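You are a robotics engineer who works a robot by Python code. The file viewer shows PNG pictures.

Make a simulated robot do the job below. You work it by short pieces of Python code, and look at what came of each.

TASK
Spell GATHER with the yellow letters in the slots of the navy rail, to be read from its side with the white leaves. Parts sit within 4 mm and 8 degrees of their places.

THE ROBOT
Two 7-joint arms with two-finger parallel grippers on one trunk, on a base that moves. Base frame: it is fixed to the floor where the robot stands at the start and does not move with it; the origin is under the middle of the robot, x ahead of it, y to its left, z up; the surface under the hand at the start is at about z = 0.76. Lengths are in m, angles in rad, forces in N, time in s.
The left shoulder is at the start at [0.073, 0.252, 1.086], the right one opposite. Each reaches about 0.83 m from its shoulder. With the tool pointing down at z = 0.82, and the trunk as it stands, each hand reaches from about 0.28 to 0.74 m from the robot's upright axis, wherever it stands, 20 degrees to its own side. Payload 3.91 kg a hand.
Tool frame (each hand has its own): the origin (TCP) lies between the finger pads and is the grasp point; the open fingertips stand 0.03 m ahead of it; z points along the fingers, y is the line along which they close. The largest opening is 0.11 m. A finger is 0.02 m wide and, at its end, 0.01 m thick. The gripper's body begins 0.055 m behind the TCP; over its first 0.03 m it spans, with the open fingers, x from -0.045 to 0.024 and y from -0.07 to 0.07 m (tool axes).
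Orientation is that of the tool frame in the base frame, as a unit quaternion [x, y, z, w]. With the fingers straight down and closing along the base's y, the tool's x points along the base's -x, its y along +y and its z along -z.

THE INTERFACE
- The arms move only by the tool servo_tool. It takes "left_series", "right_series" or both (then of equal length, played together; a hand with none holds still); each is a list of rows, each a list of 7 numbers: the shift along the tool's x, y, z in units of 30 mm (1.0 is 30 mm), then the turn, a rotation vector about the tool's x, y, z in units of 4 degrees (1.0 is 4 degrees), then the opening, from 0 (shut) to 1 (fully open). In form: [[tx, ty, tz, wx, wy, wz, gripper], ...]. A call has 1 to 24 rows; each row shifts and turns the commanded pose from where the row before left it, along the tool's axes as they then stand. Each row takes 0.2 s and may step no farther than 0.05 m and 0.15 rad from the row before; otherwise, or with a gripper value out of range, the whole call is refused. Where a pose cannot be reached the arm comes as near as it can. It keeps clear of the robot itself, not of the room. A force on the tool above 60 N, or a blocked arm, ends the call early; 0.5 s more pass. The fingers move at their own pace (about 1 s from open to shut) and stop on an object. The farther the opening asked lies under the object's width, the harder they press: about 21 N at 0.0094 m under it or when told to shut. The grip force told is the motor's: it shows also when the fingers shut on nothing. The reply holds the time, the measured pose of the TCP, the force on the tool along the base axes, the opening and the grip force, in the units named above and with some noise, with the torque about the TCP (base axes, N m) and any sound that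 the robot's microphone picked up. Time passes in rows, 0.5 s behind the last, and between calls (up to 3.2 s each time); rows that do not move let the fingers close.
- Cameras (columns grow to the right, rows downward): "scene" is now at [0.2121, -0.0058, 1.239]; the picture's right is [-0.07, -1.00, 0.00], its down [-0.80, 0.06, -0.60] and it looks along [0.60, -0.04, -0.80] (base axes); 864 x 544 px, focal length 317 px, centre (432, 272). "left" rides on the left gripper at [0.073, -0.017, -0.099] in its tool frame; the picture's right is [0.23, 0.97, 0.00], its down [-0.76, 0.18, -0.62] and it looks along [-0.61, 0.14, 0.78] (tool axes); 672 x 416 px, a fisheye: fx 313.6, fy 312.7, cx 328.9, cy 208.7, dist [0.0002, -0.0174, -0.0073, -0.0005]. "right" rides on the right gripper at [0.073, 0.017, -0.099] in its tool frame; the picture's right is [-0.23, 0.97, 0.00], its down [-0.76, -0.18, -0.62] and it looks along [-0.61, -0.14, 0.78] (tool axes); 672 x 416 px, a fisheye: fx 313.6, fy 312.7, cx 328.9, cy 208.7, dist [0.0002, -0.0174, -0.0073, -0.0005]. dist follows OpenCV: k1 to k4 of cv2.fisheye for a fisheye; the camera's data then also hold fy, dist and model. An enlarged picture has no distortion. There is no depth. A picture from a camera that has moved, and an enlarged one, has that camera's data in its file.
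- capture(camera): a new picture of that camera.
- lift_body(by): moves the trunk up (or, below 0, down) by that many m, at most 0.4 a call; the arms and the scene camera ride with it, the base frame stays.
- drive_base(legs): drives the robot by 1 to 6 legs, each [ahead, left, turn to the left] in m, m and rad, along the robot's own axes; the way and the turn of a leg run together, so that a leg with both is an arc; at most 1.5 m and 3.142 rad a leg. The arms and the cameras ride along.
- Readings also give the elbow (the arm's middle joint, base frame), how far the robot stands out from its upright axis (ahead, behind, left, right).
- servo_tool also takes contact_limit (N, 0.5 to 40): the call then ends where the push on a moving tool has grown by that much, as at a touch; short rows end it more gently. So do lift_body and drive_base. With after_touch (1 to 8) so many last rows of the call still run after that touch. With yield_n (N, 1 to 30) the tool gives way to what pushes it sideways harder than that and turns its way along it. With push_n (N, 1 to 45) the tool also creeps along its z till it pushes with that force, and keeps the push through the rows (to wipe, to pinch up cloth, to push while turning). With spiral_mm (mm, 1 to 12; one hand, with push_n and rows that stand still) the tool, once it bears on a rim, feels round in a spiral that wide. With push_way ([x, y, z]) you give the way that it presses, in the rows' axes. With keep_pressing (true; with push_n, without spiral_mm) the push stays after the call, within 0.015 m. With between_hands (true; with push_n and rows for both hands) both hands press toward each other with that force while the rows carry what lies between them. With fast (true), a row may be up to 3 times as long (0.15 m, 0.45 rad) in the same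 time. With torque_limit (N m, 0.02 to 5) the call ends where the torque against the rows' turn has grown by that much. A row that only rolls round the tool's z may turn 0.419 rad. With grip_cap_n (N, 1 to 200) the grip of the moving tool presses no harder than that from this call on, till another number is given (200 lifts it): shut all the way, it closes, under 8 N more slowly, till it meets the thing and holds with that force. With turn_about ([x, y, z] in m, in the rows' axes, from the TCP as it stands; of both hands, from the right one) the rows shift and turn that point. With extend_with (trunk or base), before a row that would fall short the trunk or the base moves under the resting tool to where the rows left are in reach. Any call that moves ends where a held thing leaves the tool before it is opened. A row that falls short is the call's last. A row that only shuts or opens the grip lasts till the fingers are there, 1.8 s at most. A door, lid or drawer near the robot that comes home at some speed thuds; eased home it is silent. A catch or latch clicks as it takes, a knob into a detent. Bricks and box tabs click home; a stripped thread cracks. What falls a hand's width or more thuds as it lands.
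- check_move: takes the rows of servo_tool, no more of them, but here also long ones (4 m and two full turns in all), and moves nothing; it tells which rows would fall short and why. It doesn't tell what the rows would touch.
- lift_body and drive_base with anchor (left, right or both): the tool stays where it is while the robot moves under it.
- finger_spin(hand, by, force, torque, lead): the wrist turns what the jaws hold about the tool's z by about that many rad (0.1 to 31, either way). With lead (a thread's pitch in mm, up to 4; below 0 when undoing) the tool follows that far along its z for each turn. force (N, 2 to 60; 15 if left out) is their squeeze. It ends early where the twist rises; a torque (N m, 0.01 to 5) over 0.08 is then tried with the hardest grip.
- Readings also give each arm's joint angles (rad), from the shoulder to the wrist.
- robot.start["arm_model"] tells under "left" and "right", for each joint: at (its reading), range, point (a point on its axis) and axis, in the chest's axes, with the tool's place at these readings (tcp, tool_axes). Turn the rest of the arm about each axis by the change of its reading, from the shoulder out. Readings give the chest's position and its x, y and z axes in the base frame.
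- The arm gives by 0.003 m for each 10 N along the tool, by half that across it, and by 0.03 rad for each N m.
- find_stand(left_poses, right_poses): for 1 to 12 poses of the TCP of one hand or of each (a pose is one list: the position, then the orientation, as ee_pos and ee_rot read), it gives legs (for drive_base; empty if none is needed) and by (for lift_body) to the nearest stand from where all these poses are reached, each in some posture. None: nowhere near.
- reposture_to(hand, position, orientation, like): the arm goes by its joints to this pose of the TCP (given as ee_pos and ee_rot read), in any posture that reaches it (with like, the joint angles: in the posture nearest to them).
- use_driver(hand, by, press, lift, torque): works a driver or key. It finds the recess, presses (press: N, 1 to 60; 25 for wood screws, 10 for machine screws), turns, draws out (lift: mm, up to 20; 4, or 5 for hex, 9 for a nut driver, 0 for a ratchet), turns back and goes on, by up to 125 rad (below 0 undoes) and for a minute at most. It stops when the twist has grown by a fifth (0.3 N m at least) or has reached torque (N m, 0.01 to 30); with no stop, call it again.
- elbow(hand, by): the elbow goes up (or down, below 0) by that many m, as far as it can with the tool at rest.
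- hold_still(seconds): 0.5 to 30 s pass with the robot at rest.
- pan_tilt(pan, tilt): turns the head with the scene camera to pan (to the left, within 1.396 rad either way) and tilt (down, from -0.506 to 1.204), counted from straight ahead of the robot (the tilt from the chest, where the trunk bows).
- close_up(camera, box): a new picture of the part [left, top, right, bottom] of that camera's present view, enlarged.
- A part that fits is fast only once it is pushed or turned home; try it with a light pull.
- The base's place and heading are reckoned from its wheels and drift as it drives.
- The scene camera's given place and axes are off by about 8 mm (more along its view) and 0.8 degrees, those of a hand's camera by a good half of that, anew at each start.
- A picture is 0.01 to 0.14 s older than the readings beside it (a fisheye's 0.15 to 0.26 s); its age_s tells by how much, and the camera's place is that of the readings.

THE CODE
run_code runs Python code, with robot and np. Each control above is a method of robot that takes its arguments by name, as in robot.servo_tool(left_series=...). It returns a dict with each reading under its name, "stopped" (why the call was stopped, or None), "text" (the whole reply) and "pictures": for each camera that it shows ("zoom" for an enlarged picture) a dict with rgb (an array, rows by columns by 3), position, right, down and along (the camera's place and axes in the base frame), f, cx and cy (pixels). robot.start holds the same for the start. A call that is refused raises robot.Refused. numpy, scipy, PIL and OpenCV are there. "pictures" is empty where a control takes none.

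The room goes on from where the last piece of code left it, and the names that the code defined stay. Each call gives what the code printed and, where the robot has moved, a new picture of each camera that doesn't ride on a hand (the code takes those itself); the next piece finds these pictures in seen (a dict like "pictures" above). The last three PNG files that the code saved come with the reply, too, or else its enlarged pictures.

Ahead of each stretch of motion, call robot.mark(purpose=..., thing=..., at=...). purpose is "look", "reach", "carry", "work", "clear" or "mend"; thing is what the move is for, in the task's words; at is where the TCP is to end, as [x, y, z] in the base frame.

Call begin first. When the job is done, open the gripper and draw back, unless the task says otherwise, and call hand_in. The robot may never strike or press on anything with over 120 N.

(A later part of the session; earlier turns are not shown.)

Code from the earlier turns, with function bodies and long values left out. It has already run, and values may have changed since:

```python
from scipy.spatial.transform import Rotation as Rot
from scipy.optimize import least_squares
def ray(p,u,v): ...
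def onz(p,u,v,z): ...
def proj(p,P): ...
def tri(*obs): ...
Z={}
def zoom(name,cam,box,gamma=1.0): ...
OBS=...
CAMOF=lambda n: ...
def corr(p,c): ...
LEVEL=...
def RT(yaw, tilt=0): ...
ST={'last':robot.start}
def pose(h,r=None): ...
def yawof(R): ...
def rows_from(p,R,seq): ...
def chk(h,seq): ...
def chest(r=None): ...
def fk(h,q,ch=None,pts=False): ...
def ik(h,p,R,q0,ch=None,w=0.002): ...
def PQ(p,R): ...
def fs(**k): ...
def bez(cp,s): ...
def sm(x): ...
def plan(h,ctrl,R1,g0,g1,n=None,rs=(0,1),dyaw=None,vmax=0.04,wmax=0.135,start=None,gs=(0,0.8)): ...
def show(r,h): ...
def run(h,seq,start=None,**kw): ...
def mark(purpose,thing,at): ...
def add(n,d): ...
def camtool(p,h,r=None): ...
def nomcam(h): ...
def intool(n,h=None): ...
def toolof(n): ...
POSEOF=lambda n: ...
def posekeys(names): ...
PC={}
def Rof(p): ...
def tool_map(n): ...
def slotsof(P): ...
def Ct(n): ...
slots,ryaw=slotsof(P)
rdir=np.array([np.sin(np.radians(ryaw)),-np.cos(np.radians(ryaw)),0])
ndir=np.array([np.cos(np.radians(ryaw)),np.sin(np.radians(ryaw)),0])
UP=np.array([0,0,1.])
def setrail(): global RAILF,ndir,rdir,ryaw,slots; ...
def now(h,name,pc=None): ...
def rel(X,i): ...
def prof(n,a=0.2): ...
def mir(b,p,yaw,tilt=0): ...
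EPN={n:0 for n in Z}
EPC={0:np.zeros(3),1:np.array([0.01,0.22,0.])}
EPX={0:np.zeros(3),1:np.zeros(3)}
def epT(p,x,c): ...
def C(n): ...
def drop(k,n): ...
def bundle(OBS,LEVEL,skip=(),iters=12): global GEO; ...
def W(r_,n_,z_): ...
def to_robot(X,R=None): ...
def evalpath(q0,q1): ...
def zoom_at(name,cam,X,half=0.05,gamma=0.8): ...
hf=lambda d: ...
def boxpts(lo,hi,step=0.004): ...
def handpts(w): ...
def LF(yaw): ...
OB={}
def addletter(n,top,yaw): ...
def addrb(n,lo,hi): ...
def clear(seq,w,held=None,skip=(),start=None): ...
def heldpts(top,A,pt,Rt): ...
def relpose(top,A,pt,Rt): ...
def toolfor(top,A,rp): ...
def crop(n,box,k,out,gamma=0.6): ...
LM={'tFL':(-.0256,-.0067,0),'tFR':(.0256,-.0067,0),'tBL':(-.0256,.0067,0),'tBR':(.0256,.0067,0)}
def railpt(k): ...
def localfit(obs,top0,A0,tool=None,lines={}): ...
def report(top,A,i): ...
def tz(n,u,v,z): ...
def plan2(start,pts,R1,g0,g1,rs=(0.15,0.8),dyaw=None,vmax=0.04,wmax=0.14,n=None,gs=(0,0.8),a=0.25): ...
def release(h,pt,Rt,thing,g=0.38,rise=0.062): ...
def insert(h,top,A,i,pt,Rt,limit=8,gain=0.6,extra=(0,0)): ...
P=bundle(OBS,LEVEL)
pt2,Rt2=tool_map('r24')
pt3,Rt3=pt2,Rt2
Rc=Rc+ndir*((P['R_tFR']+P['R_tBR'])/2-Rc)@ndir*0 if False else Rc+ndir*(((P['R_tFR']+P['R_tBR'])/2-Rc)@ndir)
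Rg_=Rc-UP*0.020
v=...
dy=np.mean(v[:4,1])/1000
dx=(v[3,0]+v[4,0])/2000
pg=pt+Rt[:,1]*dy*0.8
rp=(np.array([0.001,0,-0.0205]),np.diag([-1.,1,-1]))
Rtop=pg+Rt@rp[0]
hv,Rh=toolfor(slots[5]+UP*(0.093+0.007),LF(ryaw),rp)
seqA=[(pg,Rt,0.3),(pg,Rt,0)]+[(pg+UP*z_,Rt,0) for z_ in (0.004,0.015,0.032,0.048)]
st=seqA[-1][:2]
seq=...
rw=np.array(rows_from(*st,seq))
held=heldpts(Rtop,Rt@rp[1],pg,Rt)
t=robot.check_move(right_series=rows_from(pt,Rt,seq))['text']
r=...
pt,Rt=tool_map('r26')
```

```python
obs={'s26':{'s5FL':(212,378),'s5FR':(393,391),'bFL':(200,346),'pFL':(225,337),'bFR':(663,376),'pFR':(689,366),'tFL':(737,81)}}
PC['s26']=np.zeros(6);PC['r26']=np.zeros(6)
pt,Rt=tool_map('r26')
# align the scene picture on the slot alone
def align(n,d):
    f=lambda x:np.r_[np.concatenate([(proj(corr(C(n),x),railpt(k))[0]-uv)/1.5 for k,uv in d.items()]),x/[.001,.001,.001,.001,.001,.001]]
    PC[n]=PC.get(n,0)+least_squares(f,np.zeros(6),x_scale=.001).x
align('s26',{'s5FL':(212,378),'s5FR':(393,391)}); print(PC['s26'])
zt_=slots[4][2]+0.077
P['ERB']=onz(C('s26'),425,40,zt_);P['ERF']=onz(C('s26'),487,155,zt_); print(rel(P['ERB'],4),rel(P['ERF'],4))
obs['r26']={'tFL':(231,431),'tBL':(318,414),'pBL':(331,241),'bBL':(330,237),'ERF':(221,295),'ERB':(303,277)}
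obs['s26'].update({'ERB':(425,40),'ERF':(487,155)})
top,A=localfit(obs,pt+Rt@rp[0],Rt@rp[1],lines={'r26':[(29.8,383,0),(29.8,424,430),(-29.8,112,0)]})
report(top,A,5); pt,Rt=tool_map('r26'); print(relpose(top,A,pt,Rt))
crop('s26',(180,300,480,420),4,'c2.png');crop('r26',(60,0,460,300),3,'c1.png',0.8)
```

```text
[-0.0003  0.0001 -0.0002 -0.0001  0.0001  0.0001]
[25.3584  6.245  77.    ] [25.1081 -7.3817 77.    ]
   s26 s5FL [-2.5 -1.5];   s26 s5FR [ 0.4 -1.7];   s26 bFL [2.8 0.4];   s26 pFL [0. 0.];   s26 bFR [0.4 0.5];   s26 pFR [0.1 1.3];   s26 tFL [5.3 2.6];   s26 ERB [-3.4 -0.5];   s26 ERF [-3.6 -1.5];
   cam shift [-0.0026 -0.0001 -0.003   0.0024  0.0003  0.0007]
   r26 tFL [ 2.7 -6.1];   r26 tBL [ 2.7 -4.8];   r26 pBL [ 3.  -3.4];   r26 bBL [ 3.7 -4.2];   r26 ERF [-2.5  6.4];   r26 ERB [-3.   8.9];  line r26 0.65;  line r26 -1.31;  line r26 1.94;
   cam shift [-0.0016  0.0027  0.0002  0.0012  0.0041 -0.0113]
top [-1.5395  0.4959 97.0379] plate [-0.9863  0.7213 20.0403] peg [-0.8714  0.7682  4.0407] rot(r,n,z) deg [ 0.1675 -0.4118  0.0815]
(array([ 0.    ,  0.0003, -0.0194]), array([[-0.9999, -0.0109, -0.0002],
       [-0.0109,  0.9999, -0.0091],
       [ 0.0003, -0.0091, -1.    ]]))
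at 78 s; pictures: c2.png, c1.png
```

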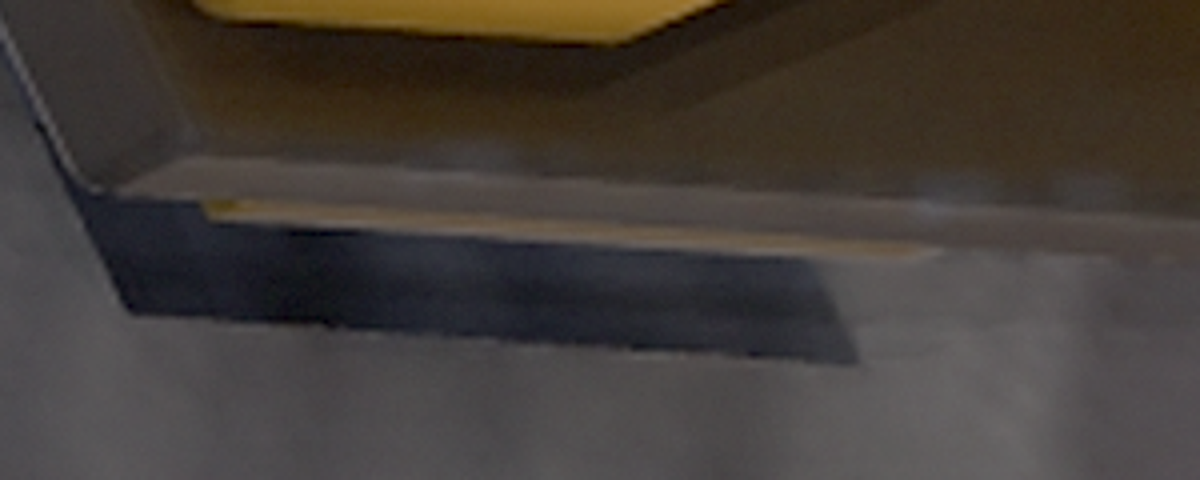

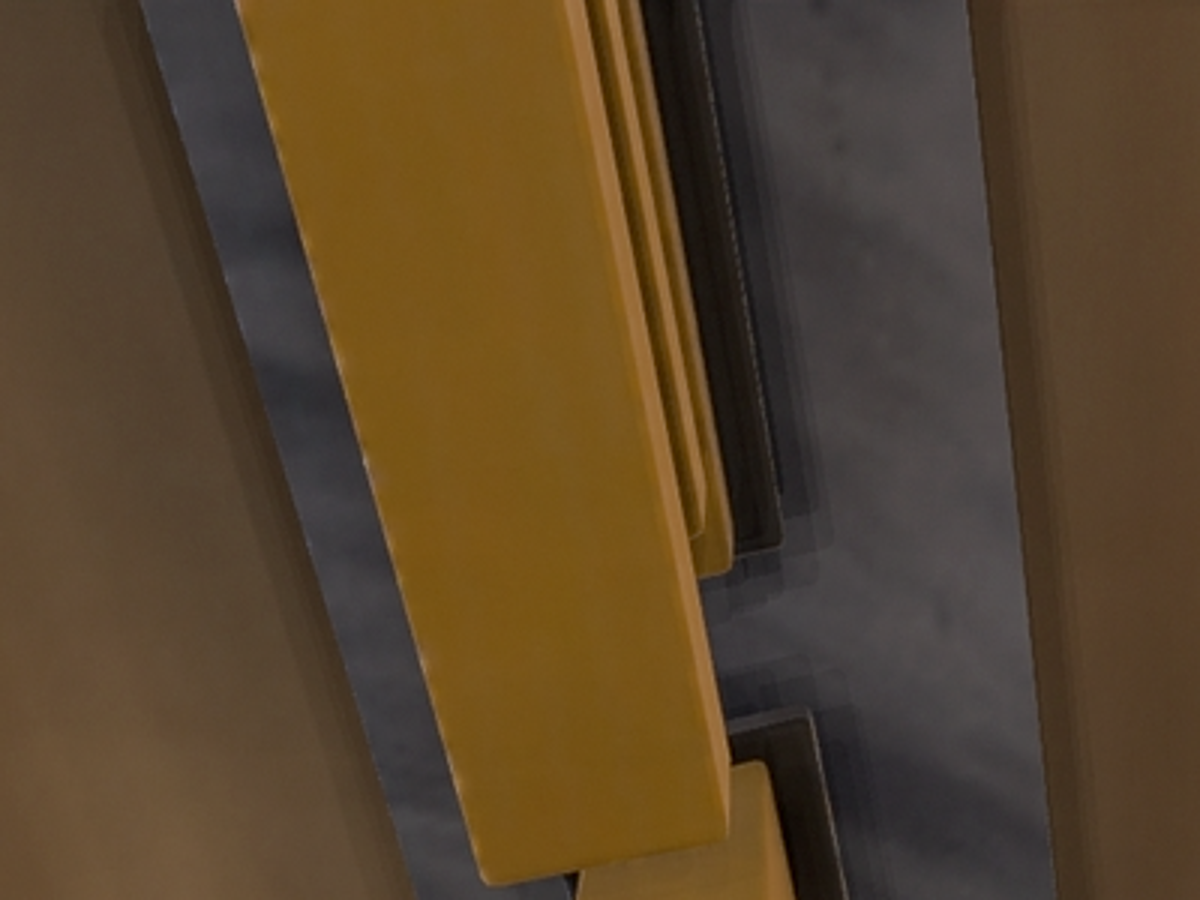

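```python
PC['s26']=np.zeros(6);PC['r26']=np.zeros(6); align('s26',{'s5FL':(212.5,378.5),'s5FR':(394.5,391)})
obs['r26'].update({'ERF':(221.3,295.3),'ERB':(300.5,281.5)})
obs['s26'].update({'s5FL':(212.5,378.5),'s5FR':(394.5,391),'bFL':(202,348),'pFL':(227,338)})
LN={'r26':[(29.8,382.7,0),(29.8,411.7,300),(29.8,424,430),(-29.8,107,0),(-29.8,198.3,300)]}
pt,Rt=tool_map('r26')
print([np.round(rel(onz(C('r26'),u,v,slots[3][2]),5),1).tolist() for _,u,v in LN['r26']])
print(rel(onz(C('r26'),221.3,295.3,zt_),4),rel(onz(C('r26'),300.5,281.5,zt_),4),'E plate',rel(onz(C('r26'),320.5,182,slots[4][2]+0.004),4))
top,A=localfit(obs,pt+Rt@rp[0],Rt@rp[1],lines=LN)
report(top,A,5); pt,Rt=tool_map('r26'); print(relpose(top,A,pt,Rt))
zoom_at('s27','scene',slots[5]+UP*0.05,0.075,0.6)
crop('r26',(200,220,400,460),4,'c1.png')
```

```text
[[-70.6, 32.9, 0.0], [-2.2, 31.0, 0.0], [41.8, 29.8, 0.0], [-83.9, -25.7, 0.0], [-15.4, -27.8, 0.0]]
[21.8621 -4.2776 77.    ] [22.47    8.6384 77.    ] E plate [25.301  12.3523  4.    ]
   s26 s5FL [-1.9 -1.6];   s26 s5FR [-0.  -1.3];   s26 bFL [ 2.  -0.2];   s26 pFL [-0.9  0.3];   s26 bFR [0.8 0.3];   s26 pFR [0.4 1. ];   s26 tFL [4.6 2.5];   s26 ERB [-2.6 -0.1];   s26 ERF [-2.8 -1.2];
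   cam shift [-0.0027  0.     -0.0033  0.0029  0.0002  0.0009]
   r26 tFL [ 2.7 -4.9];   r26 tBL [ 2.5 -4.1];   r26 pBL [ 1.9 -2.7];   r26 bBL [ 2.5 -3.5];   r26 ERF [-4.1  7.4];   r26 ERB [-1.7  5.6];  line r26 0.9;  line r26 -0.28;  line r26 -1.12;  line r26 1.26;  line r26 -0.04;
   cam shift [-0.0015  0.0024  0.0003  0.0009  0.0042 -0.0097]
top [-1.4607  0.6953 96.8346] plate [-0.8808  0.7661 19.8368] peg [-0.7603  0.7809  3.8373] rot(r,n,z) deg [ 0.0517 -0.4316  0.2629]
(array([-0.0001,  0.0003, -0.0194]), array([[-1.    , -0.0066, -0.0004],
       [-0.0066,  1.    , -0.0061],
       [ 0.0004, -0.006 , -1.    ]]))
at 78 s; pictures: s27.png, c1.png
```

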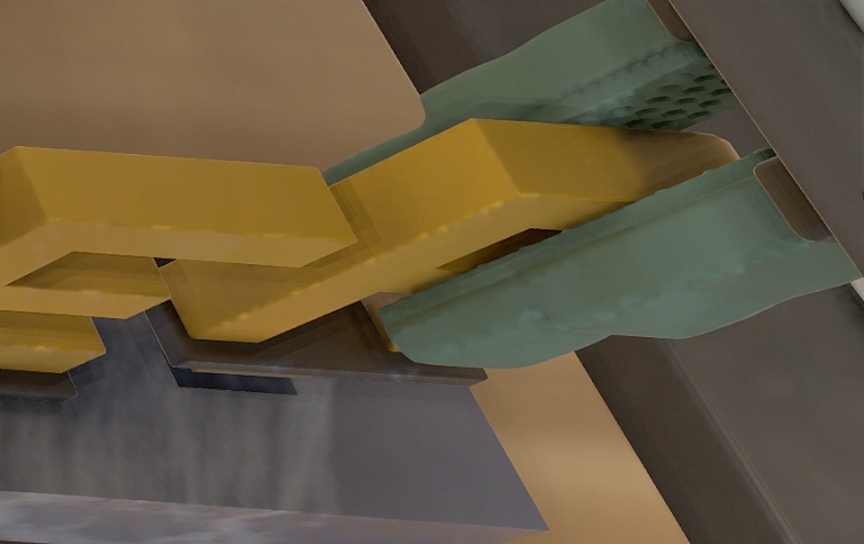

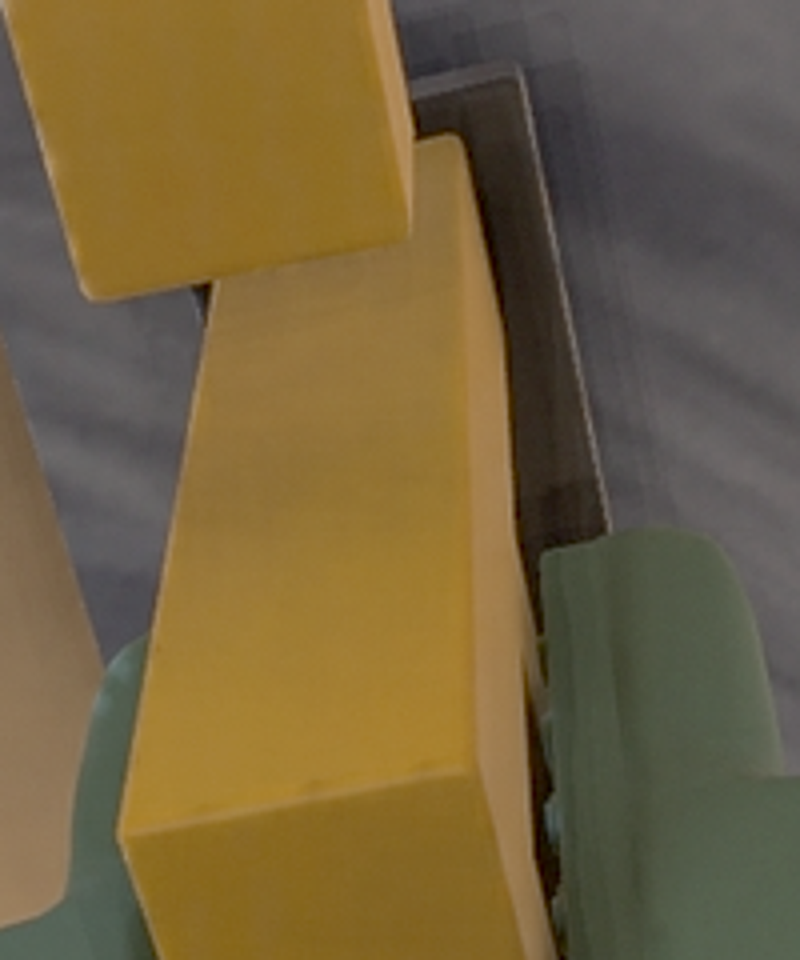

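```python
zoom('r27','right',[210,20,470,280],0.7); EPN['r27']=1
zoom_at('s28','scene',slots[5]+UP*0.025,0.05,0.55)
print(Z['r27']['position'],Z['r26']['position'],Z['r27']['right'],Z['r26']['right'],Z['s28']['cx'],Z['s26']['cx'],Z['s28']['cy'],Z['s26']['cy'])
crop('r27',(60,0,460,300),3,'c1.png',0.8)
```

```text
[ 0.379  -0.1429  0.966 ] [ 0.379  -0.1429  0.966 ] [ 0.9314 -0.3639 -0.0004] [ 0.9314 -0.3639 -0.0004] -2913.3 -2913.3 -785.4 -785.4
at 78 s; pictures: r27.png, s28.png, c1.png
```

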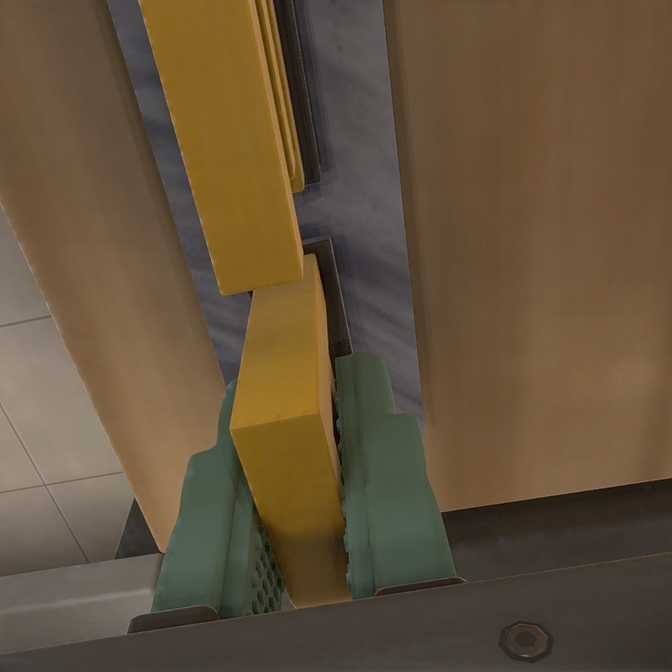

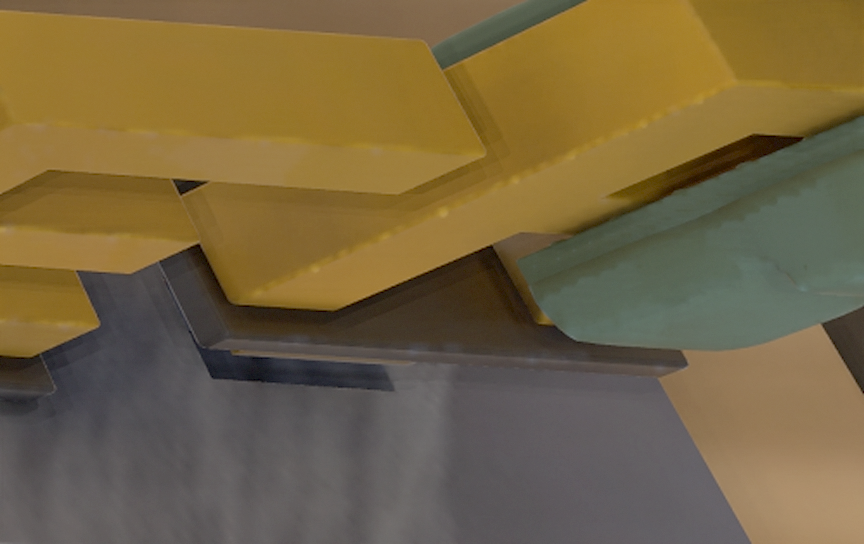

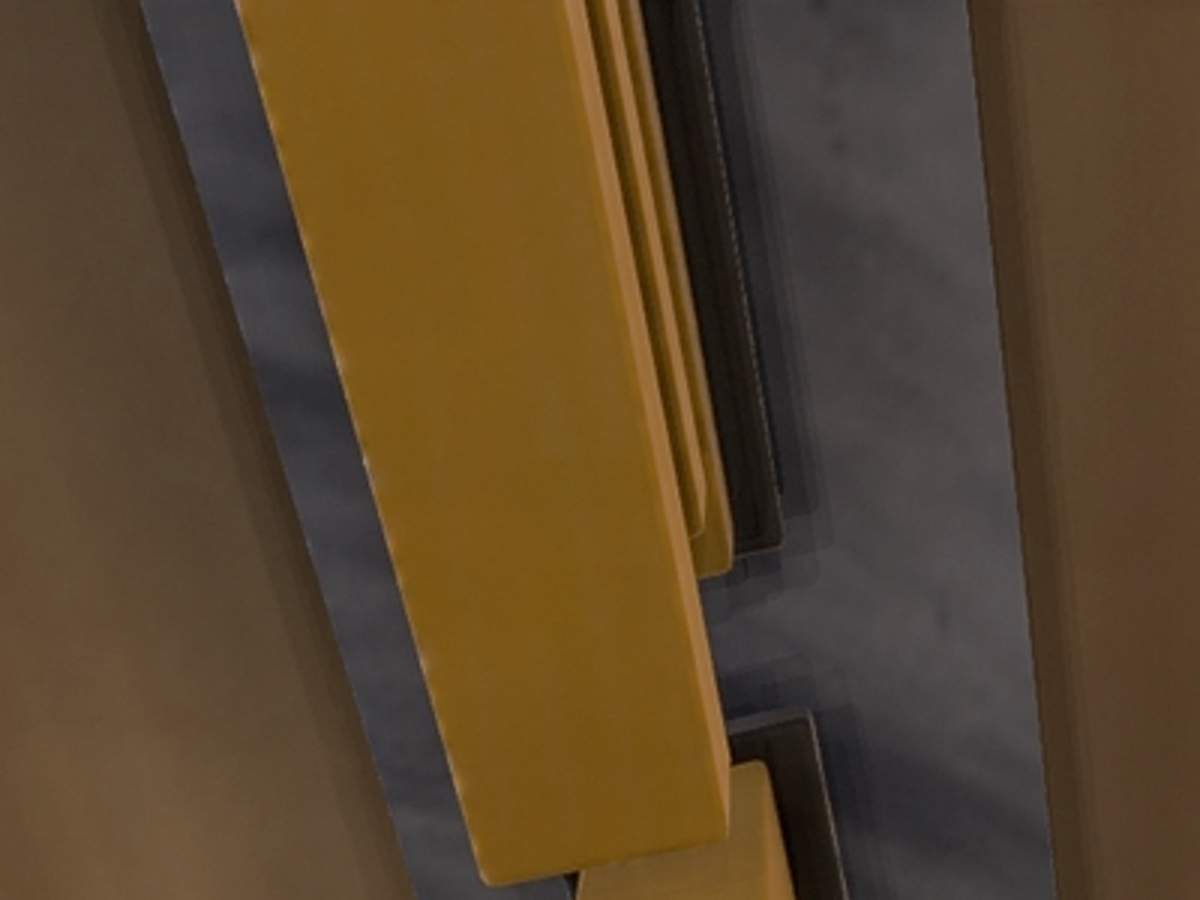

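```python
def heldfit(obs,hn,rp,lines={},free={},srot=0.012):
    """letter tied to the pads of the hand that took picture hn"""
    pics=list(obs); tc=Ct(hn); fk_=list(free)
    def parts(x):
        cams={n:corr(C(n),x[5+6*i:11+6*i]) for i,n in enumerate(pics)}
        c=cams[hn]; Rt=Rof(c)@Rof(tc).T; pt=c['position']-Rt@tc['position']
        top=pt+Rt@(rp[0]+x[:3]); A=Rt@Rot.from_rotvec([x[4],x[3],0]).as_matrix()@rp[1]
        F={k:free[k]+x[5+6*len(pics)+3*j:8+6*len(pics)+3*j] for j,k in enumerate(fk_)}
        return cams,top,A,F
    def res(x,dbg=False):
        cams,top,A,F=parts(x); r=list(x[:5]/[.002,.0004,.003,.012,.003])
        for i,n in enumerate(pics):
            d=x[5+6*i:11+6*i];c=cams[n]; r+=list(d/([.004]*3+[srot]*3 if n==hn else [.001]*3+[.001]*3))
            for k,uv in obs[n].items():
                X=top+A@LM[k] if k in LM else F[k] if k in F else railpt(k); e=proj(c,X)[0]-uv; r+=list(e/1.5)
                if dbg: print('  ',k,np.round(e,1),end=';')
            for nn,u,v in lines.get(n,[]):
                e=rel(onz(c,u,v,slots[3][2]),0)[1]-nn; r.append(e/0.3)
                if dbg: print('  line',round(e,2),end=';')
            if dbg: print('\n  ',n,'cam shift',d)
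        for k in fk_: r+=list((F[k]-free[k])/[.002,.002,.0004])
        return np.array(r)
    s=least_squares(res,np.zeros(5+6*len(pics)+3*len(fk_)),x_scale=0.001); res(s.x,True); cams,top,A,F=parts(s.x); print('in hand change',s.x[:5],'cost',round(s.cost,1),{k:np.round(rel(F[k],4),1) for k in F})
    for i,n in enumerate(pics): PC[n]=PC.get(n,0)+s.x[5+6*i:11+6*i]
    return top,A
print('plate front edge from scene',rel(onz(C('s28'),202,348,slots[5][2]+0.02),5),rel(onz(C('s28'),663,376,slots[5][2]+0.02),5))
PC['s26']=np.zeros(6);PC['r26']=np.zeros(6);PC['s27']=np.zeros(6)
obs['s27']={'s5FL':(179,386),'s5FR':(297,394),'railFR':(548,529),'tBL':(473,119),'tFL':(520,194),'pFR':(487,379),'bFR':(470,385),'ERB':(317,167),'ERF':(357,242)}
rp=(np.array([0.001,0,-0.0205]),np.diag([-1.,1,-1]))
top,A=heldfit(obs,'r26',rp,lines=LN,free={'ERB':P['ERB'],'ERF':P['ERF']}); report(top,A,5)
```

```text
plate front edge from scene [-29.1136 -10.015   20.    ] [26.8967 -9.4596 20.    ]
   s5FL [-1.5 -0.9];   s5FR [ 1.5 -0.2];   bFL [1.9 3.6];   pFL [-0.9  4. ];   bFR [-0.5 -2.3];   pFR [-0.8 -1.9];   tFL [4.4 0.8];   ERB [-2.  -1.3];   ERF [-2.5 -1.7];
   s26 cam shift [-0.0007  0.0001 -0.0009 -0.0002 -0.0005 -0.0005]
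   tFL [ 2.  -4.9];   tBL [ 2.5 -4.9];   pBL [ 1.  -1.5];   bBL [ 1.6 -2.2];   ERF [-4.7  7.3];   ERB [-3.1  5.3];  line 0.24;  line -0.31;  line -0.74;  line 0.68;  line 0.18;
   r26 cam shift [-0.0011  0.0024  0.0013  0.0073  0.0053 -0.0215]
   s5FL [-1.3  0.7];   s5FR [0.7 1.2];   railFR [0.1 0.1];   tBL [0.5 0.5];   tFL [2.  0.8];   pFR [ 0.3 -1.2];   bFR [ 0.7 -1. ];   ERB [-1.6 -0.2];   ERF [-1.7 -0.8];
   s27 cam shift [-0.0004 -0.     -0.0003 -0.      0.0001 -0.0001]
in hand change [-0.0006  0.0006  0.0001 -0.0079 -0.0016] cost 74.9 {'ERB': array([24.8,  6.3, 77.3]), 'ERF': array([24.9, -7.2, 76.9])}
top [-1.7802  1.5305 96.5556] plate [-1.1456  0.8979 19.5608] peg [-1.0137  0.7665  3.5619] rot(r,n,z) deg [-0.4756 -0.4673  1.2036]
at 78 s; pictures: none, as the robot has not moved
```

```python
z5=slots[5][2]
for nm,a_,b_,i in [('R tFL',(737,81),(231,431),5),('E BR',(425,40),(300.5,281.5),4),('E FR',(487,155),(221.3,295.3),4)]:
    X,e=tri((C('s26'),*a_),(C('r26'),*b_)); print(nm,rel(X,i),e)
X,e=tri((C('s27'),473,119),(C('r26'),318,414)); print('R tBL',rel(X,5),e)
print('cam',rel(C('r26')['position'],5),rel(C('s26')['position'],5))
for z_ in (20,22,24): print(z_,'scene bFL,bFR',rel(onz(C('s26'),202,348,z5+z_/1000),5),rel(onz(C('s26'),663,376,z5+z_/1000),5),'hand bBL',rel(onz(C('r26'),330,237,z5+z_/1000),5))
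print('hand plate back edge',rel(onz(C('r26'),331,241,z5+0.024),5),rel(onz(C('r26'),352.3,353,z5+0.024),5))
print('in tool',[np.round(tz('r26',*p_),1) for p_ in [(231,431,-.0205),(318,414,-.0205),(331,241,.0528),(352.3,353,.0528)]])
print('E-held was',[np.round(tz('r14',*p_),1) for p_ in [(230.3,433.3,-.0205),(320,417.5,-.0205),(331.3,243.3,.0528),(352.3,353,.0528)]])
zoom_at('s29','scene',slots[4]+UP*0.04,0.075,0.6)
zoom('r28','right',[150,0,560,330],0.7);EPN['r28']=1
```

```text
R tFL [-27.1152  -5.8531  96.5654] [0.0006, 0.0006]
E BR [24.506   6.4607 77.232 ] [0.0006, 0.0006]
E FR [24.6385 -6.8086 76.5716] [0.0008, 0.0008]
R tBL [-27.3751   7.4658  96.6089] [0.0004, 0.0004]
cam [-75.6175  16.2902 179.9728] [-412.4753 -170.2587  437.046 ]
20 scene bFL,bFR [-29.3557 -10.2559  20.    ] [26.7366 -9.6609 20.    ] hand bBL [-29.0778  10.6506  20.    ]
22 scene bFL,bFR [-31.193  -11.0232  22.    ] [ 24.6303 -10.431   22.    ] hand bBL [-29.6597  10.7211  22.    ]
24 scene bFL,bFR [-33.0303 -11.7906  24.    ] [ 22.524  -11.2012  24.    ] hand bBL [-30.2415  10.7916  24.    ]
hand plate back edge [-29.3164  10.8608  24.    ] [-0.6869 11.3339 24.    ]
in tool [array([ 25.5,  -6.5, -20.5]), array([ 25.5,   6.8, -20.5]), array([27.6, 11.2, 52.8]), array([-1.2, 11.1, 52.8])]
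E-held was [array([ 25.1,  -6.8, -20.5]), array([ 24.8,   7. , -20.5]), array([27. , 11.2, 52.8]), array([-1.2, 11.1, 52.8])]
at 78 s; pictures: s29.png, r28.png
```

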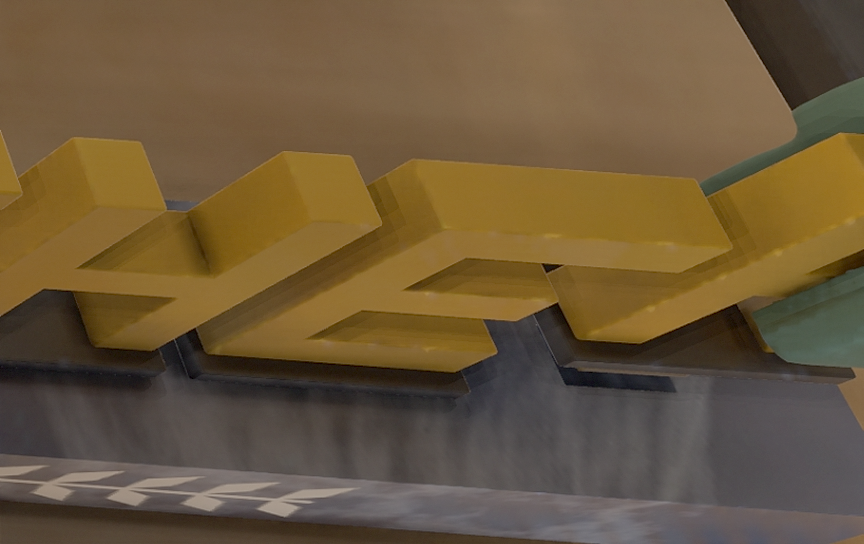

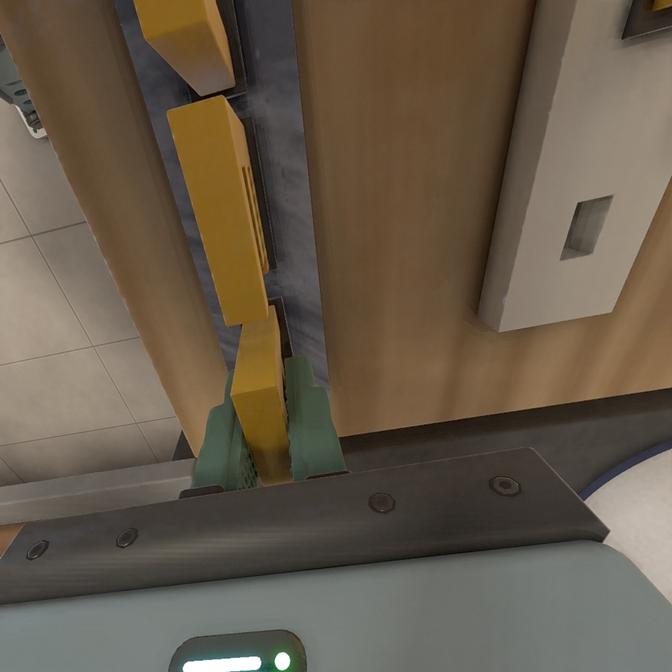

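```python
pt,Rt=tool_map('r26')
A=Rot.from_rotvec(UP*np.radians(0.8)).as_matrix()@LF(ryaw); top=slots[5]+RAILF.T@np.array([-0.0012,0.00065,0.097])
r,rp=insert('right',top,A,5,pt,Rt,gain=0.7)
zoom('r30','right',[210,20,470,280],0.7); EPN['r30']=1; PC['r30']=PC['r26']
zoom_at('s30','scene',slots[5]+UP*0.025,0.05,0.55); PC['s30']=PC['s26']
pt2,Rt2=tool_map('r30'); report(pt2+Rt2@rp[0],Rt2@rp[1],5)
```

```text
t 80.7 stopped stopped in row 10 (right hand): the force on the tool changed by as much as was asked; the commanded pose now lies on the row's line, as far along as the tool got | pos [ 0.3491 -0.2178  0.8488] yaw -99.01 z-axis [ 0.0028 -0.0002 -1.    ] | F [0.2, 0.5, 1.2] T [-0.01, 0.02, 0.02] w 0.0137 grip 21.2 | q [1.847, 1.655, -1.477, 2.265, 1.475, -1.422, 2.346] elbow [0.0865, -0.372, 1.0849] chest [0.0659, 0.2179, 1.0933]
top [ 4.219  -0.8049 77.0581] plate [ 3.5076 -0.1942  0.0638] peg [  3.3598  -0.0673 -15.935 ] rot(r,n,z) deg [ 0.4543  0.5294 -0.0214]
at 81 s; pictures: scene, r30.png, s30.png
```

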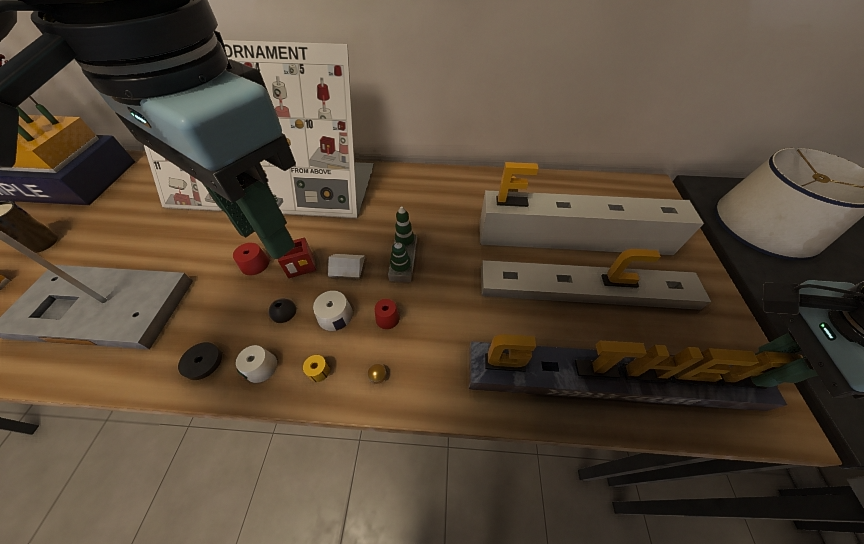

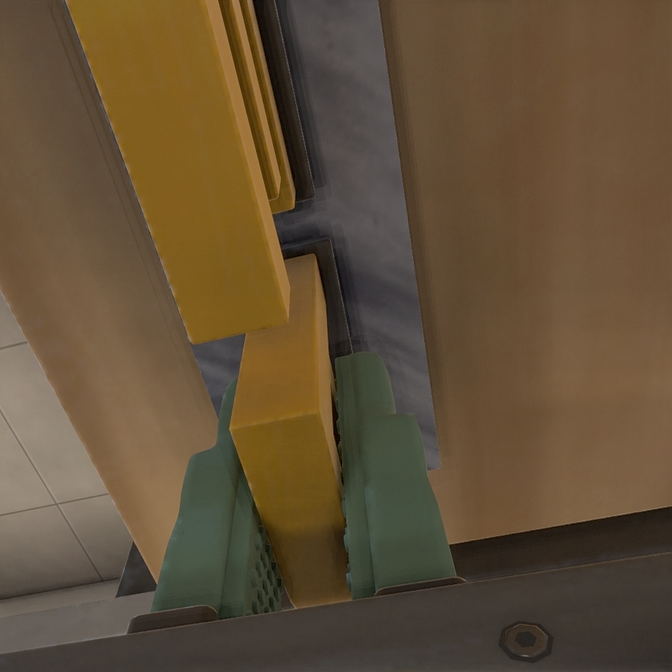

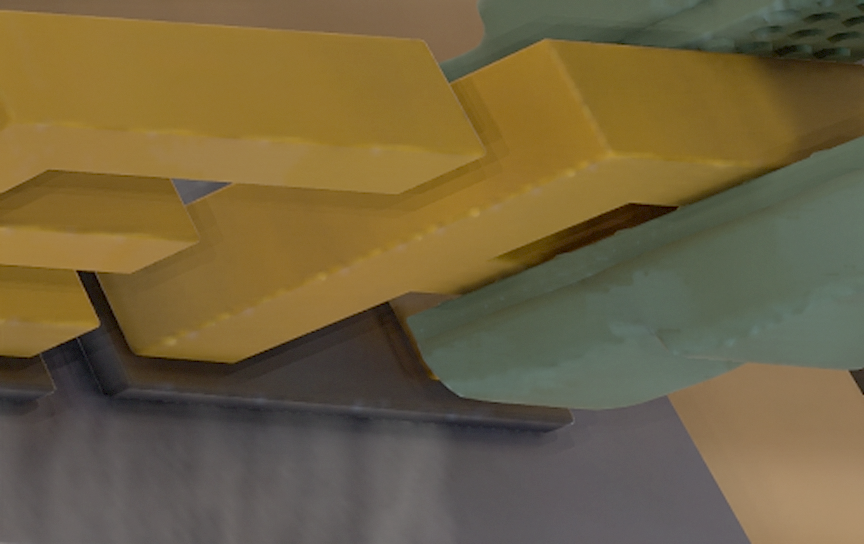

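```python
print('R top',rel(onz(C('s30'),547,40,z5+0.077),5),rel(onz(C('s30'),610,155,z5+0.077),5))
addletter('R',slots[5]+UP*0.077,ryaw)
Ac=(P['A_FR']+P['A_BL'])/2; a1=P['A_BR']-P['A_BL'];a2=P['A_BR']-P['A_FR']; Ayaw=(np.degrees(np.arctan2(a1[0],-a1[1]))+np.degrees(np.arctan2(a2[1],a2[0])))/2; print(Ac,rel(Ac,0),Ayaw,[rel(P[k],0) for k in ('tallBL','F_tBR','F_tBL')])
addrb('tall',[-24.6,250.4,-32],[345,309.7,52.8]); addletter('F',np.mean([P[k] for k in ('F_tFL','F_tFR','F_tBL','F_tBR')],0),ryaw)
LA=LF(Ayaw)
def inA(x,z): # x reading direction, z below top (negative)
    d=-z; return (d>=0)&(d<=0.073)&(np.abs(x)<=0.008+0.245*d)&((np.abs(x)>=0.245*d-0.005)|((d>0.045)&(d<0.057)))
gx,gz=np.meshgrid(np.linspace(-.009,.009,10),np.linspace(-.03,.029,31))
res_=[]
for tilt in (0,10,15,20,25):
  for off in (0,0.004,0.008):
    for depth in (0.022,0.027,0.032,0.038):
        R_=RT(Ayaw-90,tilt); tip=Ac+LA[:,0]*off-UP*depth; p_=tip-R_[:,2]*0.03
        Y=(p_+gx.reshape(-1,1)*R_[:,0]+gz.reshape(-1,1)*R_[:,2]-Ac)@LA; area=inA(Y[:,0],Y[:,2]).sum()*4
        c=clear([(p_+UP*z_,R_) for z_ in (0,0.01,0.02,0.04)],0.022); res_.append((tilt,off,depth,area,c.get('tall',(40,))[0],c.get('F',(40,))[0]))
for x in res_:
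    if x[5]>=7 and x[3]>=250: print(x)
```

```text
R top [-24.7089   7.2856  77.    ] [-25.1369  -6.3831  77.    ]
[0.7245 0.0264 0.8523] [ 26.3678 336.0434  60.7772] 23.052447994627634 [array([-24.6717, 309.5477,  52.6974]), array([ 47.8024, 286.1443, 130.2518]), array([ -3.7033, 286.0425, 130.2433])]
(15, 0.004, 0.022, np.int64(316), 5, 10)
(15, 0.004, 0.027, np.int64(380), 5, 10)
(15, 0.004, 0.032, np.int64(436), 3, 10)
(15, 0.004, 0.038, np.int64(464), 3, 10)
(15, 0.008, 0.027, np.int64(260), 7, 14)
(15, 0.008, 0.032, np.int64(308), 5, 14)
(15, 0.008, 0.038, np.int64(344), 5, 14)
(20, 0, 0.022, np.int64(384), 3, 14)
(20, 0, 0.027, np.int64(444), 3, 14)
(20, 0, 0.032, np.int64(484), 2, 14)
(20, 0, 0.038, np.int64(520), 2, 14)
(20, 0.004, 0.022, np.int64(300), 5, 18)
(20, 0.004, 0.027, np.int64(352), 5, 18)
(20, 0.004, 0.032, np.int64(388), 4, 18)
(20, 0.004, 0.038, np.int64(408), 4, 18)
(20, 0.008, 0.032, np.int64(268), 6, 22)
(20, 0.008, 0.038, np.int64(304), 6, 22)
(25, 0, 0.022, np.int64(368), 3, 22)
(25, 0, 0.027, np.int64(416), 3, 22)
(25, 0, 0.032, np.int64(452), 3, 22)
(25, 0, 0.038, np.int64(468), 3, 22)
(25, 0.004, 0.022, np.int64(280), 5, 26)
(25, 0.004, 0.027, np.int64(328), 5, 26)
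(25, 0.004, 0.032, np.int64(348), 5, 26)
(25, 0.004, 0.038, np.int64(360), 5, 26)
(25, 0.008, 0.038, np.int64(276), 7, 30)
at 81 s; pictures: none, as the robot has not moved
```

```python
TILT=17
def Agrasp(Ac,Ayaw,off=0.004,depth=0.027):
    R_=RT(Ayaw-90,TILT); tip=Ac+LF(Ayaw)[:,0]*off-UP*depth; return tip-R_[:,2]*0.03,R_
Ag,RA=Agrasp(Ac,Ayaw); print(Ag)
pt3=slots[5]+RAILF.T@np.array([0.001,0,0.0575]); Rt3=RT(-98.4)
pre=np.array([Ag[0]-0.075,Ag[1],0.985])
st=(pt3+UP*0.062,Rt3)
seq=plan2(st,[(st[0]*[1,1,0]+UP*0.985+ndir*0.02,0.06,0.10),(pre,)],RA,0.38,0.26,rs=(0.1,0.95))
print(len(seq),clear(seq,0.042,start=st),clear([(pre+[x,0,0],RA) for x in (0,0.03,0.06,0.09)],0.03))
t=robot.check_move(right_series=rows_from(pt3,Rt3,[(*st,0.38)]+seq))['text']; print(t)
if 'every row' in t:
    release('right',pt3,Rt3,'letter R')
    mark('reach','letter A',to_robot(Ag))
    r=run('right',seq,start=st)
    r=robot.drive_base(legs=[[0.075,0,0]]); ST['last']=r; show(r,'right'); print(r['robot x, y, heading'])
    EPOCH=2; EPC[2]=np.array([0.085,0.22,0]); EPX[2]=EPX[1].copy()
```

```text
[0.7295 0.0146 0.854 ]
14 {'F': (32, 12), 'E': (36, 0), 'R': (21, 0)} {'F': (32, 0)}
every row is in reach
t 82.4 stopped None | pos [ 0.3492 -0.2181  0.9116] yaw -99.08 z-axis [ 0.0056 -0.0004 -1.    ] | F [0.1, 0.4, -0.1] T [0.03, 0.0, -0.03] w 0.0419 grip 0.0 | q [1.923, 1.665, -1.328, 2.274, 1.618, -1.599, 2.337] elbow [0.08, -0.3677, 1.0902] chest [0.066, 0.2178, 1.0933]
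t 85.6 stopped None | pos [0.6591 0.0117 0.9837] yaw -67.97 z-axis [-0.11    0.2652 -0.9579] | F [-0.3, 0.0, -0.3] T [-0.02, -0.03, -0.02] w 0.0288 grip 0.0 | q [2.117, 0.415, -1.253, 0.895, 1.67, -1.796, 1.71] elbow [0.3951, -0.1448, 1.0957] chest [0.0661, 0.2179, 1.0932]
t 87.0 stopped None | pos [0.735  0.0112 0.9831] yaw -67.91 z-axis [-0.1085  0.2639 -0.9584] | F [-0.1, -0.6, 0.2] T [0.0, 0.03, -0.01] w 0.0288 grip 0.0 | q [2.119, 0.415, -1.253, 0.895, 1.669, -1.794, 1.709] elbow [0.4737, -0.143, 1.0944] chest [0.1412, 0.2169, 1.0938]
[0.083, 0.2161, 0.005]
at 87 s; pictures: scene
```

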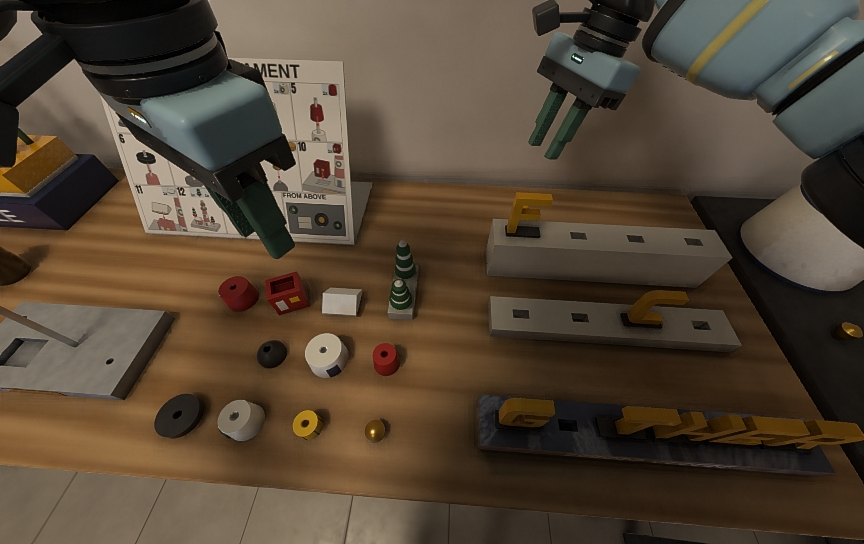

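```python
zoom_at('r31','right',Ac+[-0.02,0.01,-0.01],0.085,0.7)
zoom_at('s31','scene',[0.62,0.02,0.85],0.11,0.7)
zoom_at('s31b','scene',slots[1],0.08,0.6)
```

```text
at 87 s; pictures: r31.png, s31.png, s31b.png
```

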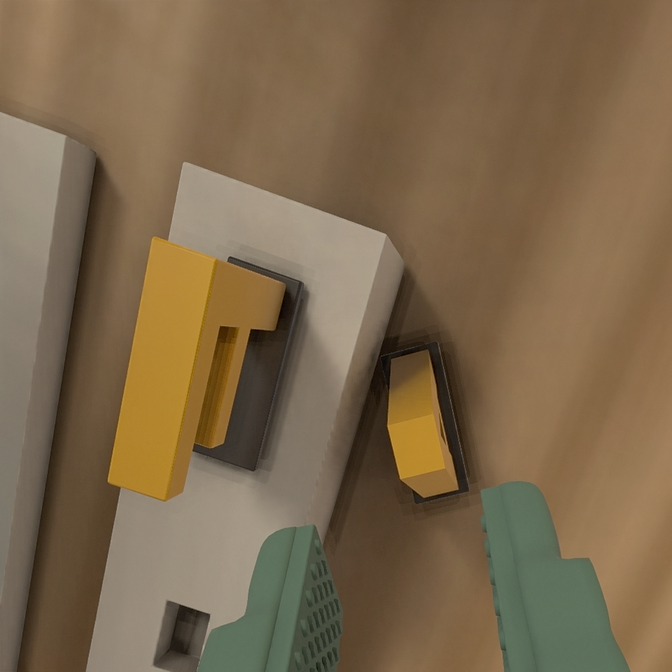

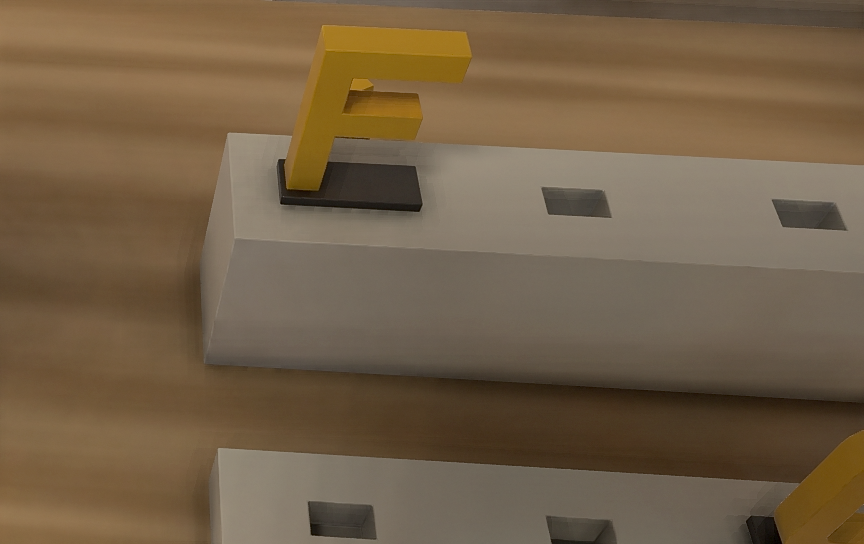

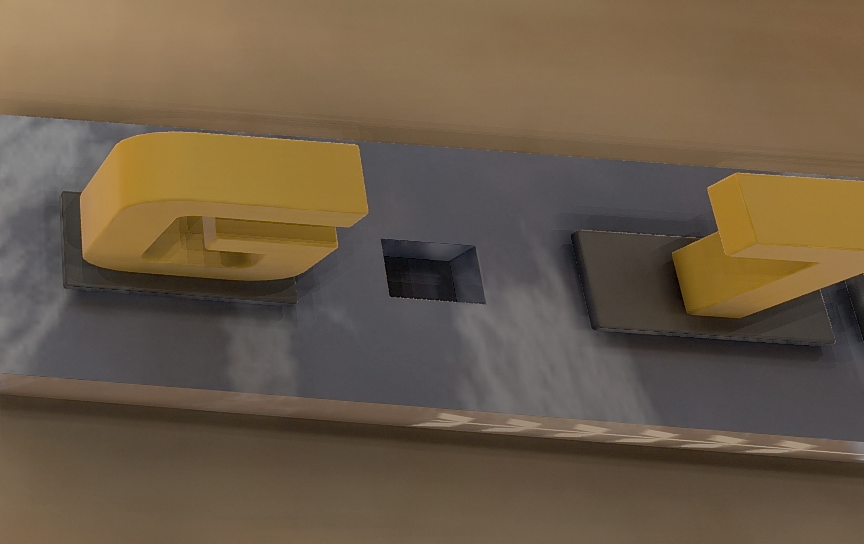

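```python
add('r31',{'tallFL':(184,162),'tallBL':(387,235),'lowBL':(65,136),'F_tFL':(152,237),'F_tBL':(216,259),'F_tBR':(166,500),'F_tFR':(108,482),'A_BL':(433,415),'A_BR':(444,469),'A_FR':(400,480),'A_FL':(388,425)})
add('r11_RF',{'A_FL':(380,343)})
add('s31',{'tallBL':(228,133),'tallFL':(235,238),'tallFLb':(206,363),'lowBL':(218,448),'F_tBL':(322,26),'F_tFL':(326,49),'F_tBR':(466,32),'F_tFR':(471,56)})
add('s31b',{'s1BL':(381,238),'s1BR':(476,245),'s1FR':(486,304),'s1FL':(389,296)})
LEVEL[6].append('A_FL')
for n in Z: EPN.setdefault(n,1)
P=bundle(OBS,LEVEL); setrail()
Ac=np.mean([P[k] for k in ('A_FL','A_FR','A_BL','A_BR')],0)
pl=np.array([onz(C('r31'),u,v,Ac[2]-0.0735) for u,v in [(382,357),(438,344),(468,491),(415,503)]]); e=pl[2]+pl[3]-pl[0]-pl[1]; Ayaw=np.degrees(np.arctan2(e[0],-e[1]))
print(Ac,rel(Ac,0),'plate',rel(pl.mean(0),0),np.linalg.norm(e)/2,Ayaw,[np.round(rel(x,0),1) for x in pl],rel(P['tallBL'],0))
pt,Rt=tool_map('r31'); print(pt,yawof(Rt),Rt[:,2]); Ag,RA=Agrasp(Ac,Ayaw); print(Ag,yawof(RA),RA[:,2])
```

```text
{'scene': array([-0.006 , -0.0101,  0.0176, -0.0079,  0.0014, -0.004 ]), 'left': array([-0.002 , -0.0021, -0.0011, -0.0004, -0.0036,  0.0094]), 'right': array([-0.0012,  0.0023, -0.0044,  0.0058, -0.002 , -0.0083])} [ 0.0094  0.0011  0.03    0.0228  0.0463  0.0254 -0.064 ] {0: array([0., 0., 0.]), 1: array([ 0.0012,  0.0022, -0.0035]), 2: array([ 0.0005,  0.0032, -0.0057])} cost 156.05668012629158 5
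('left', array([0.3596, 0.2169, 1.025 ])) [ 0.0012  0.0007 -0.0016 -0.0003 -0.0002  0.0011]
('left', array([0.3941, 0.2216, 0.8412])) [-0.0002  0.0004 -0.0007  0.0001  0.      0.0002]
('left', array([ 0.3929, -0.0367,  0.9856])) [-0.0001  0.0005 -0.0002  0.0005  0.0018  0.0011]
('left', array([0.4213, 0.054 , 1.2171])) [-0.0004 -0.0003  0.0003 -0.0002 -0.0006 -0.0003]
('right', array([ 0.3624, -0.1162,  1.2043])) [-0.0015 -0.0006  0.0011 -0.0002 -0.0028 -0.001 ]
('right', array([ 0.4023, -0.0634,  1.0637])) [-0.0006 -0.0007 -0.0003  0.0003  0.0005  0.0011]
('right', array([ 0.4024, -0.0657,  0.932 ])) [ 0.0007  0.002   0.0008 -0.0003  0.0007 -0.0007]
('right', array([ 0.5993, -0.3031,  1.0002])) [-0.0009  0.0001 -0.0003  0.0004  0.0006 -0.0003]
('right', array([0.735 , 0.0562, 1.0988])) [-0.0012 -0.0003 -0.0007  0.0011 -0.0002 -0.0002]
('right', array([ 0.3548, -0.3349,  1.2051])) [-0.0007 -0.0016  0.0011 -0.0007 -0.0001 -0.0014]
('scene', array([ 0.2125, -0.0057,  1.2375])) [ 0.0001 -0.0001 -0.0001 -0.0001  0.0003 -0.0002]
('scene', array([0.2211, 0.2113, 1.2375])) [-0.0002  0.0002 -0.0001  0.0002 -0.0001  0.0007]
('scene', array([0.2213, 0.2111, 1.2371])) [-0.0001  0.0001  0.0001  0.0001 -0.0003  0.0004]
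('scene', array([0.2207, 0.2112, 1.2396])) [ 0.      0.0003 -0.     -0.0002 -0.0002 -0.    ]
('scene', array([0.2978, 0.2108, 1.2355])) [ 0.     -0.0002  0.0002  0.0006 -0.0002  0.0001]
('scene', array([ 0.2119, -0.0058,  1.2395])) [ 0.0001 -0.0003  0.0003 -0.0004  0.0003 -0.0005]
('scene', array([ 0.2122, -0.0058,  1.2386])) [ 0.      0.0002 -0.     -0.0003  0.0001 -0.0001]
('scene', array([ 0.2121, -0.0058,  1.239 ])) [ 0.     -0.0001 -0.0003 -0.      0.0002 -0.0005]
  big railFR r_low [3.6322 0.2673]
  big h_u1 l3_H [ 4.0682 -0.9221]
  big G_pFR s_TG [0.1944 3.926 ]
  big G_pFR r18 [-2.6109  2.4081]
[0.7246 0.0264 0.8521] [ 26.4317 336.0967  60.8086] plate [ 26.6302 336.1062 -12.6914] 0.054722472565246066 23.00305415486227 [array([  8.6, 312.7, -12.7]), array([ -2. , 331. , -12.7]), array([ 44.5, 359.4, -12.7]), array([ 55.5, 341.3, -12.7])] [-24.7341 309.7478  52.4922]
[0.7327 0.0114 0.9838] -68.12823863185298 [-0.1085  0.2654 -0.958 ]
[0.7296 0.0146 0.8538] -66.99694584513772 [-0.1143  0.2691 -0.9563]
at 87 s; pictures: none, as the robot has not moved
```

```python
hvA=Ag+UP*0.037
seq=plan2((pt,Rt),[(hvA+UP*0.03,0.02,0.02),(hvA,)],RA,0.26,0.21,n=7,rs=(0,0.6),gs=(0,0.01))
print(clear(seq,0.028,start=(pt,Rt)))
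r=run('right',seq,start=(pt,Rt))
```

```text
{'tall': (19, 6), 'F': (24, 5)}
t 88.7 stopped None | pos [0.733  0.013  0.8915] yaw -66.77 z-axis [-0.1129  0.2709 -0.956 ] | F [-0.9, 0.2, -0.4] T [-0.02, -0.02, 0.0] w 0.0239 grip 0.1 | q [1.955, 0.443, -1.251, 0.956, 1.607, -1.663, 1.672] elbow [0.465, -0.1506, 1.0448] chest [0.1407, 0.2169, 1.0939]
at 89 s; pictures: scene
```

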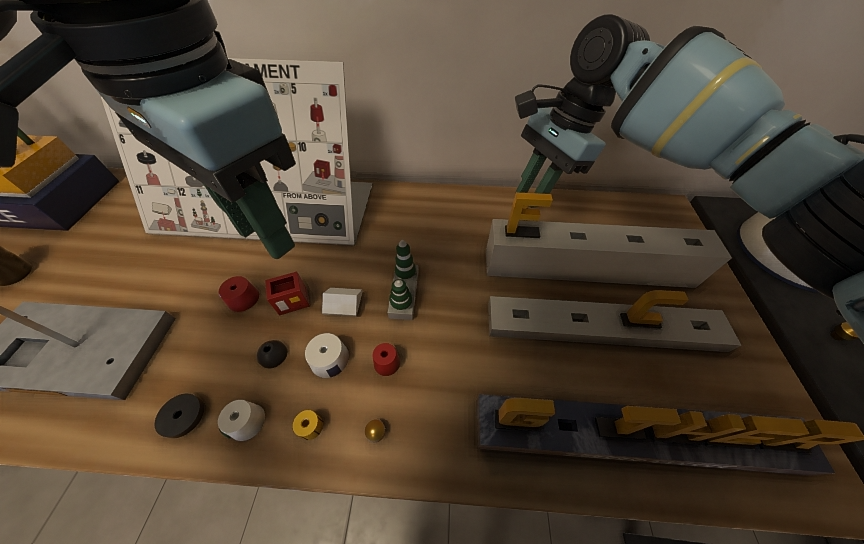

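```python
zoom('r32','right',[190,20,490,300],0.7); EPN['r32']=2
zoom_at('s32','scene',[0.69,0.02,0.90],0.07,0.7)
pt,Rt=tool_map('r32'); print(1000*RA.T@(pt-hvA))
```

```text
[-0.7974  2.0802 -1.8378]
at 89 s; pictures: r32.png, s32.png
```

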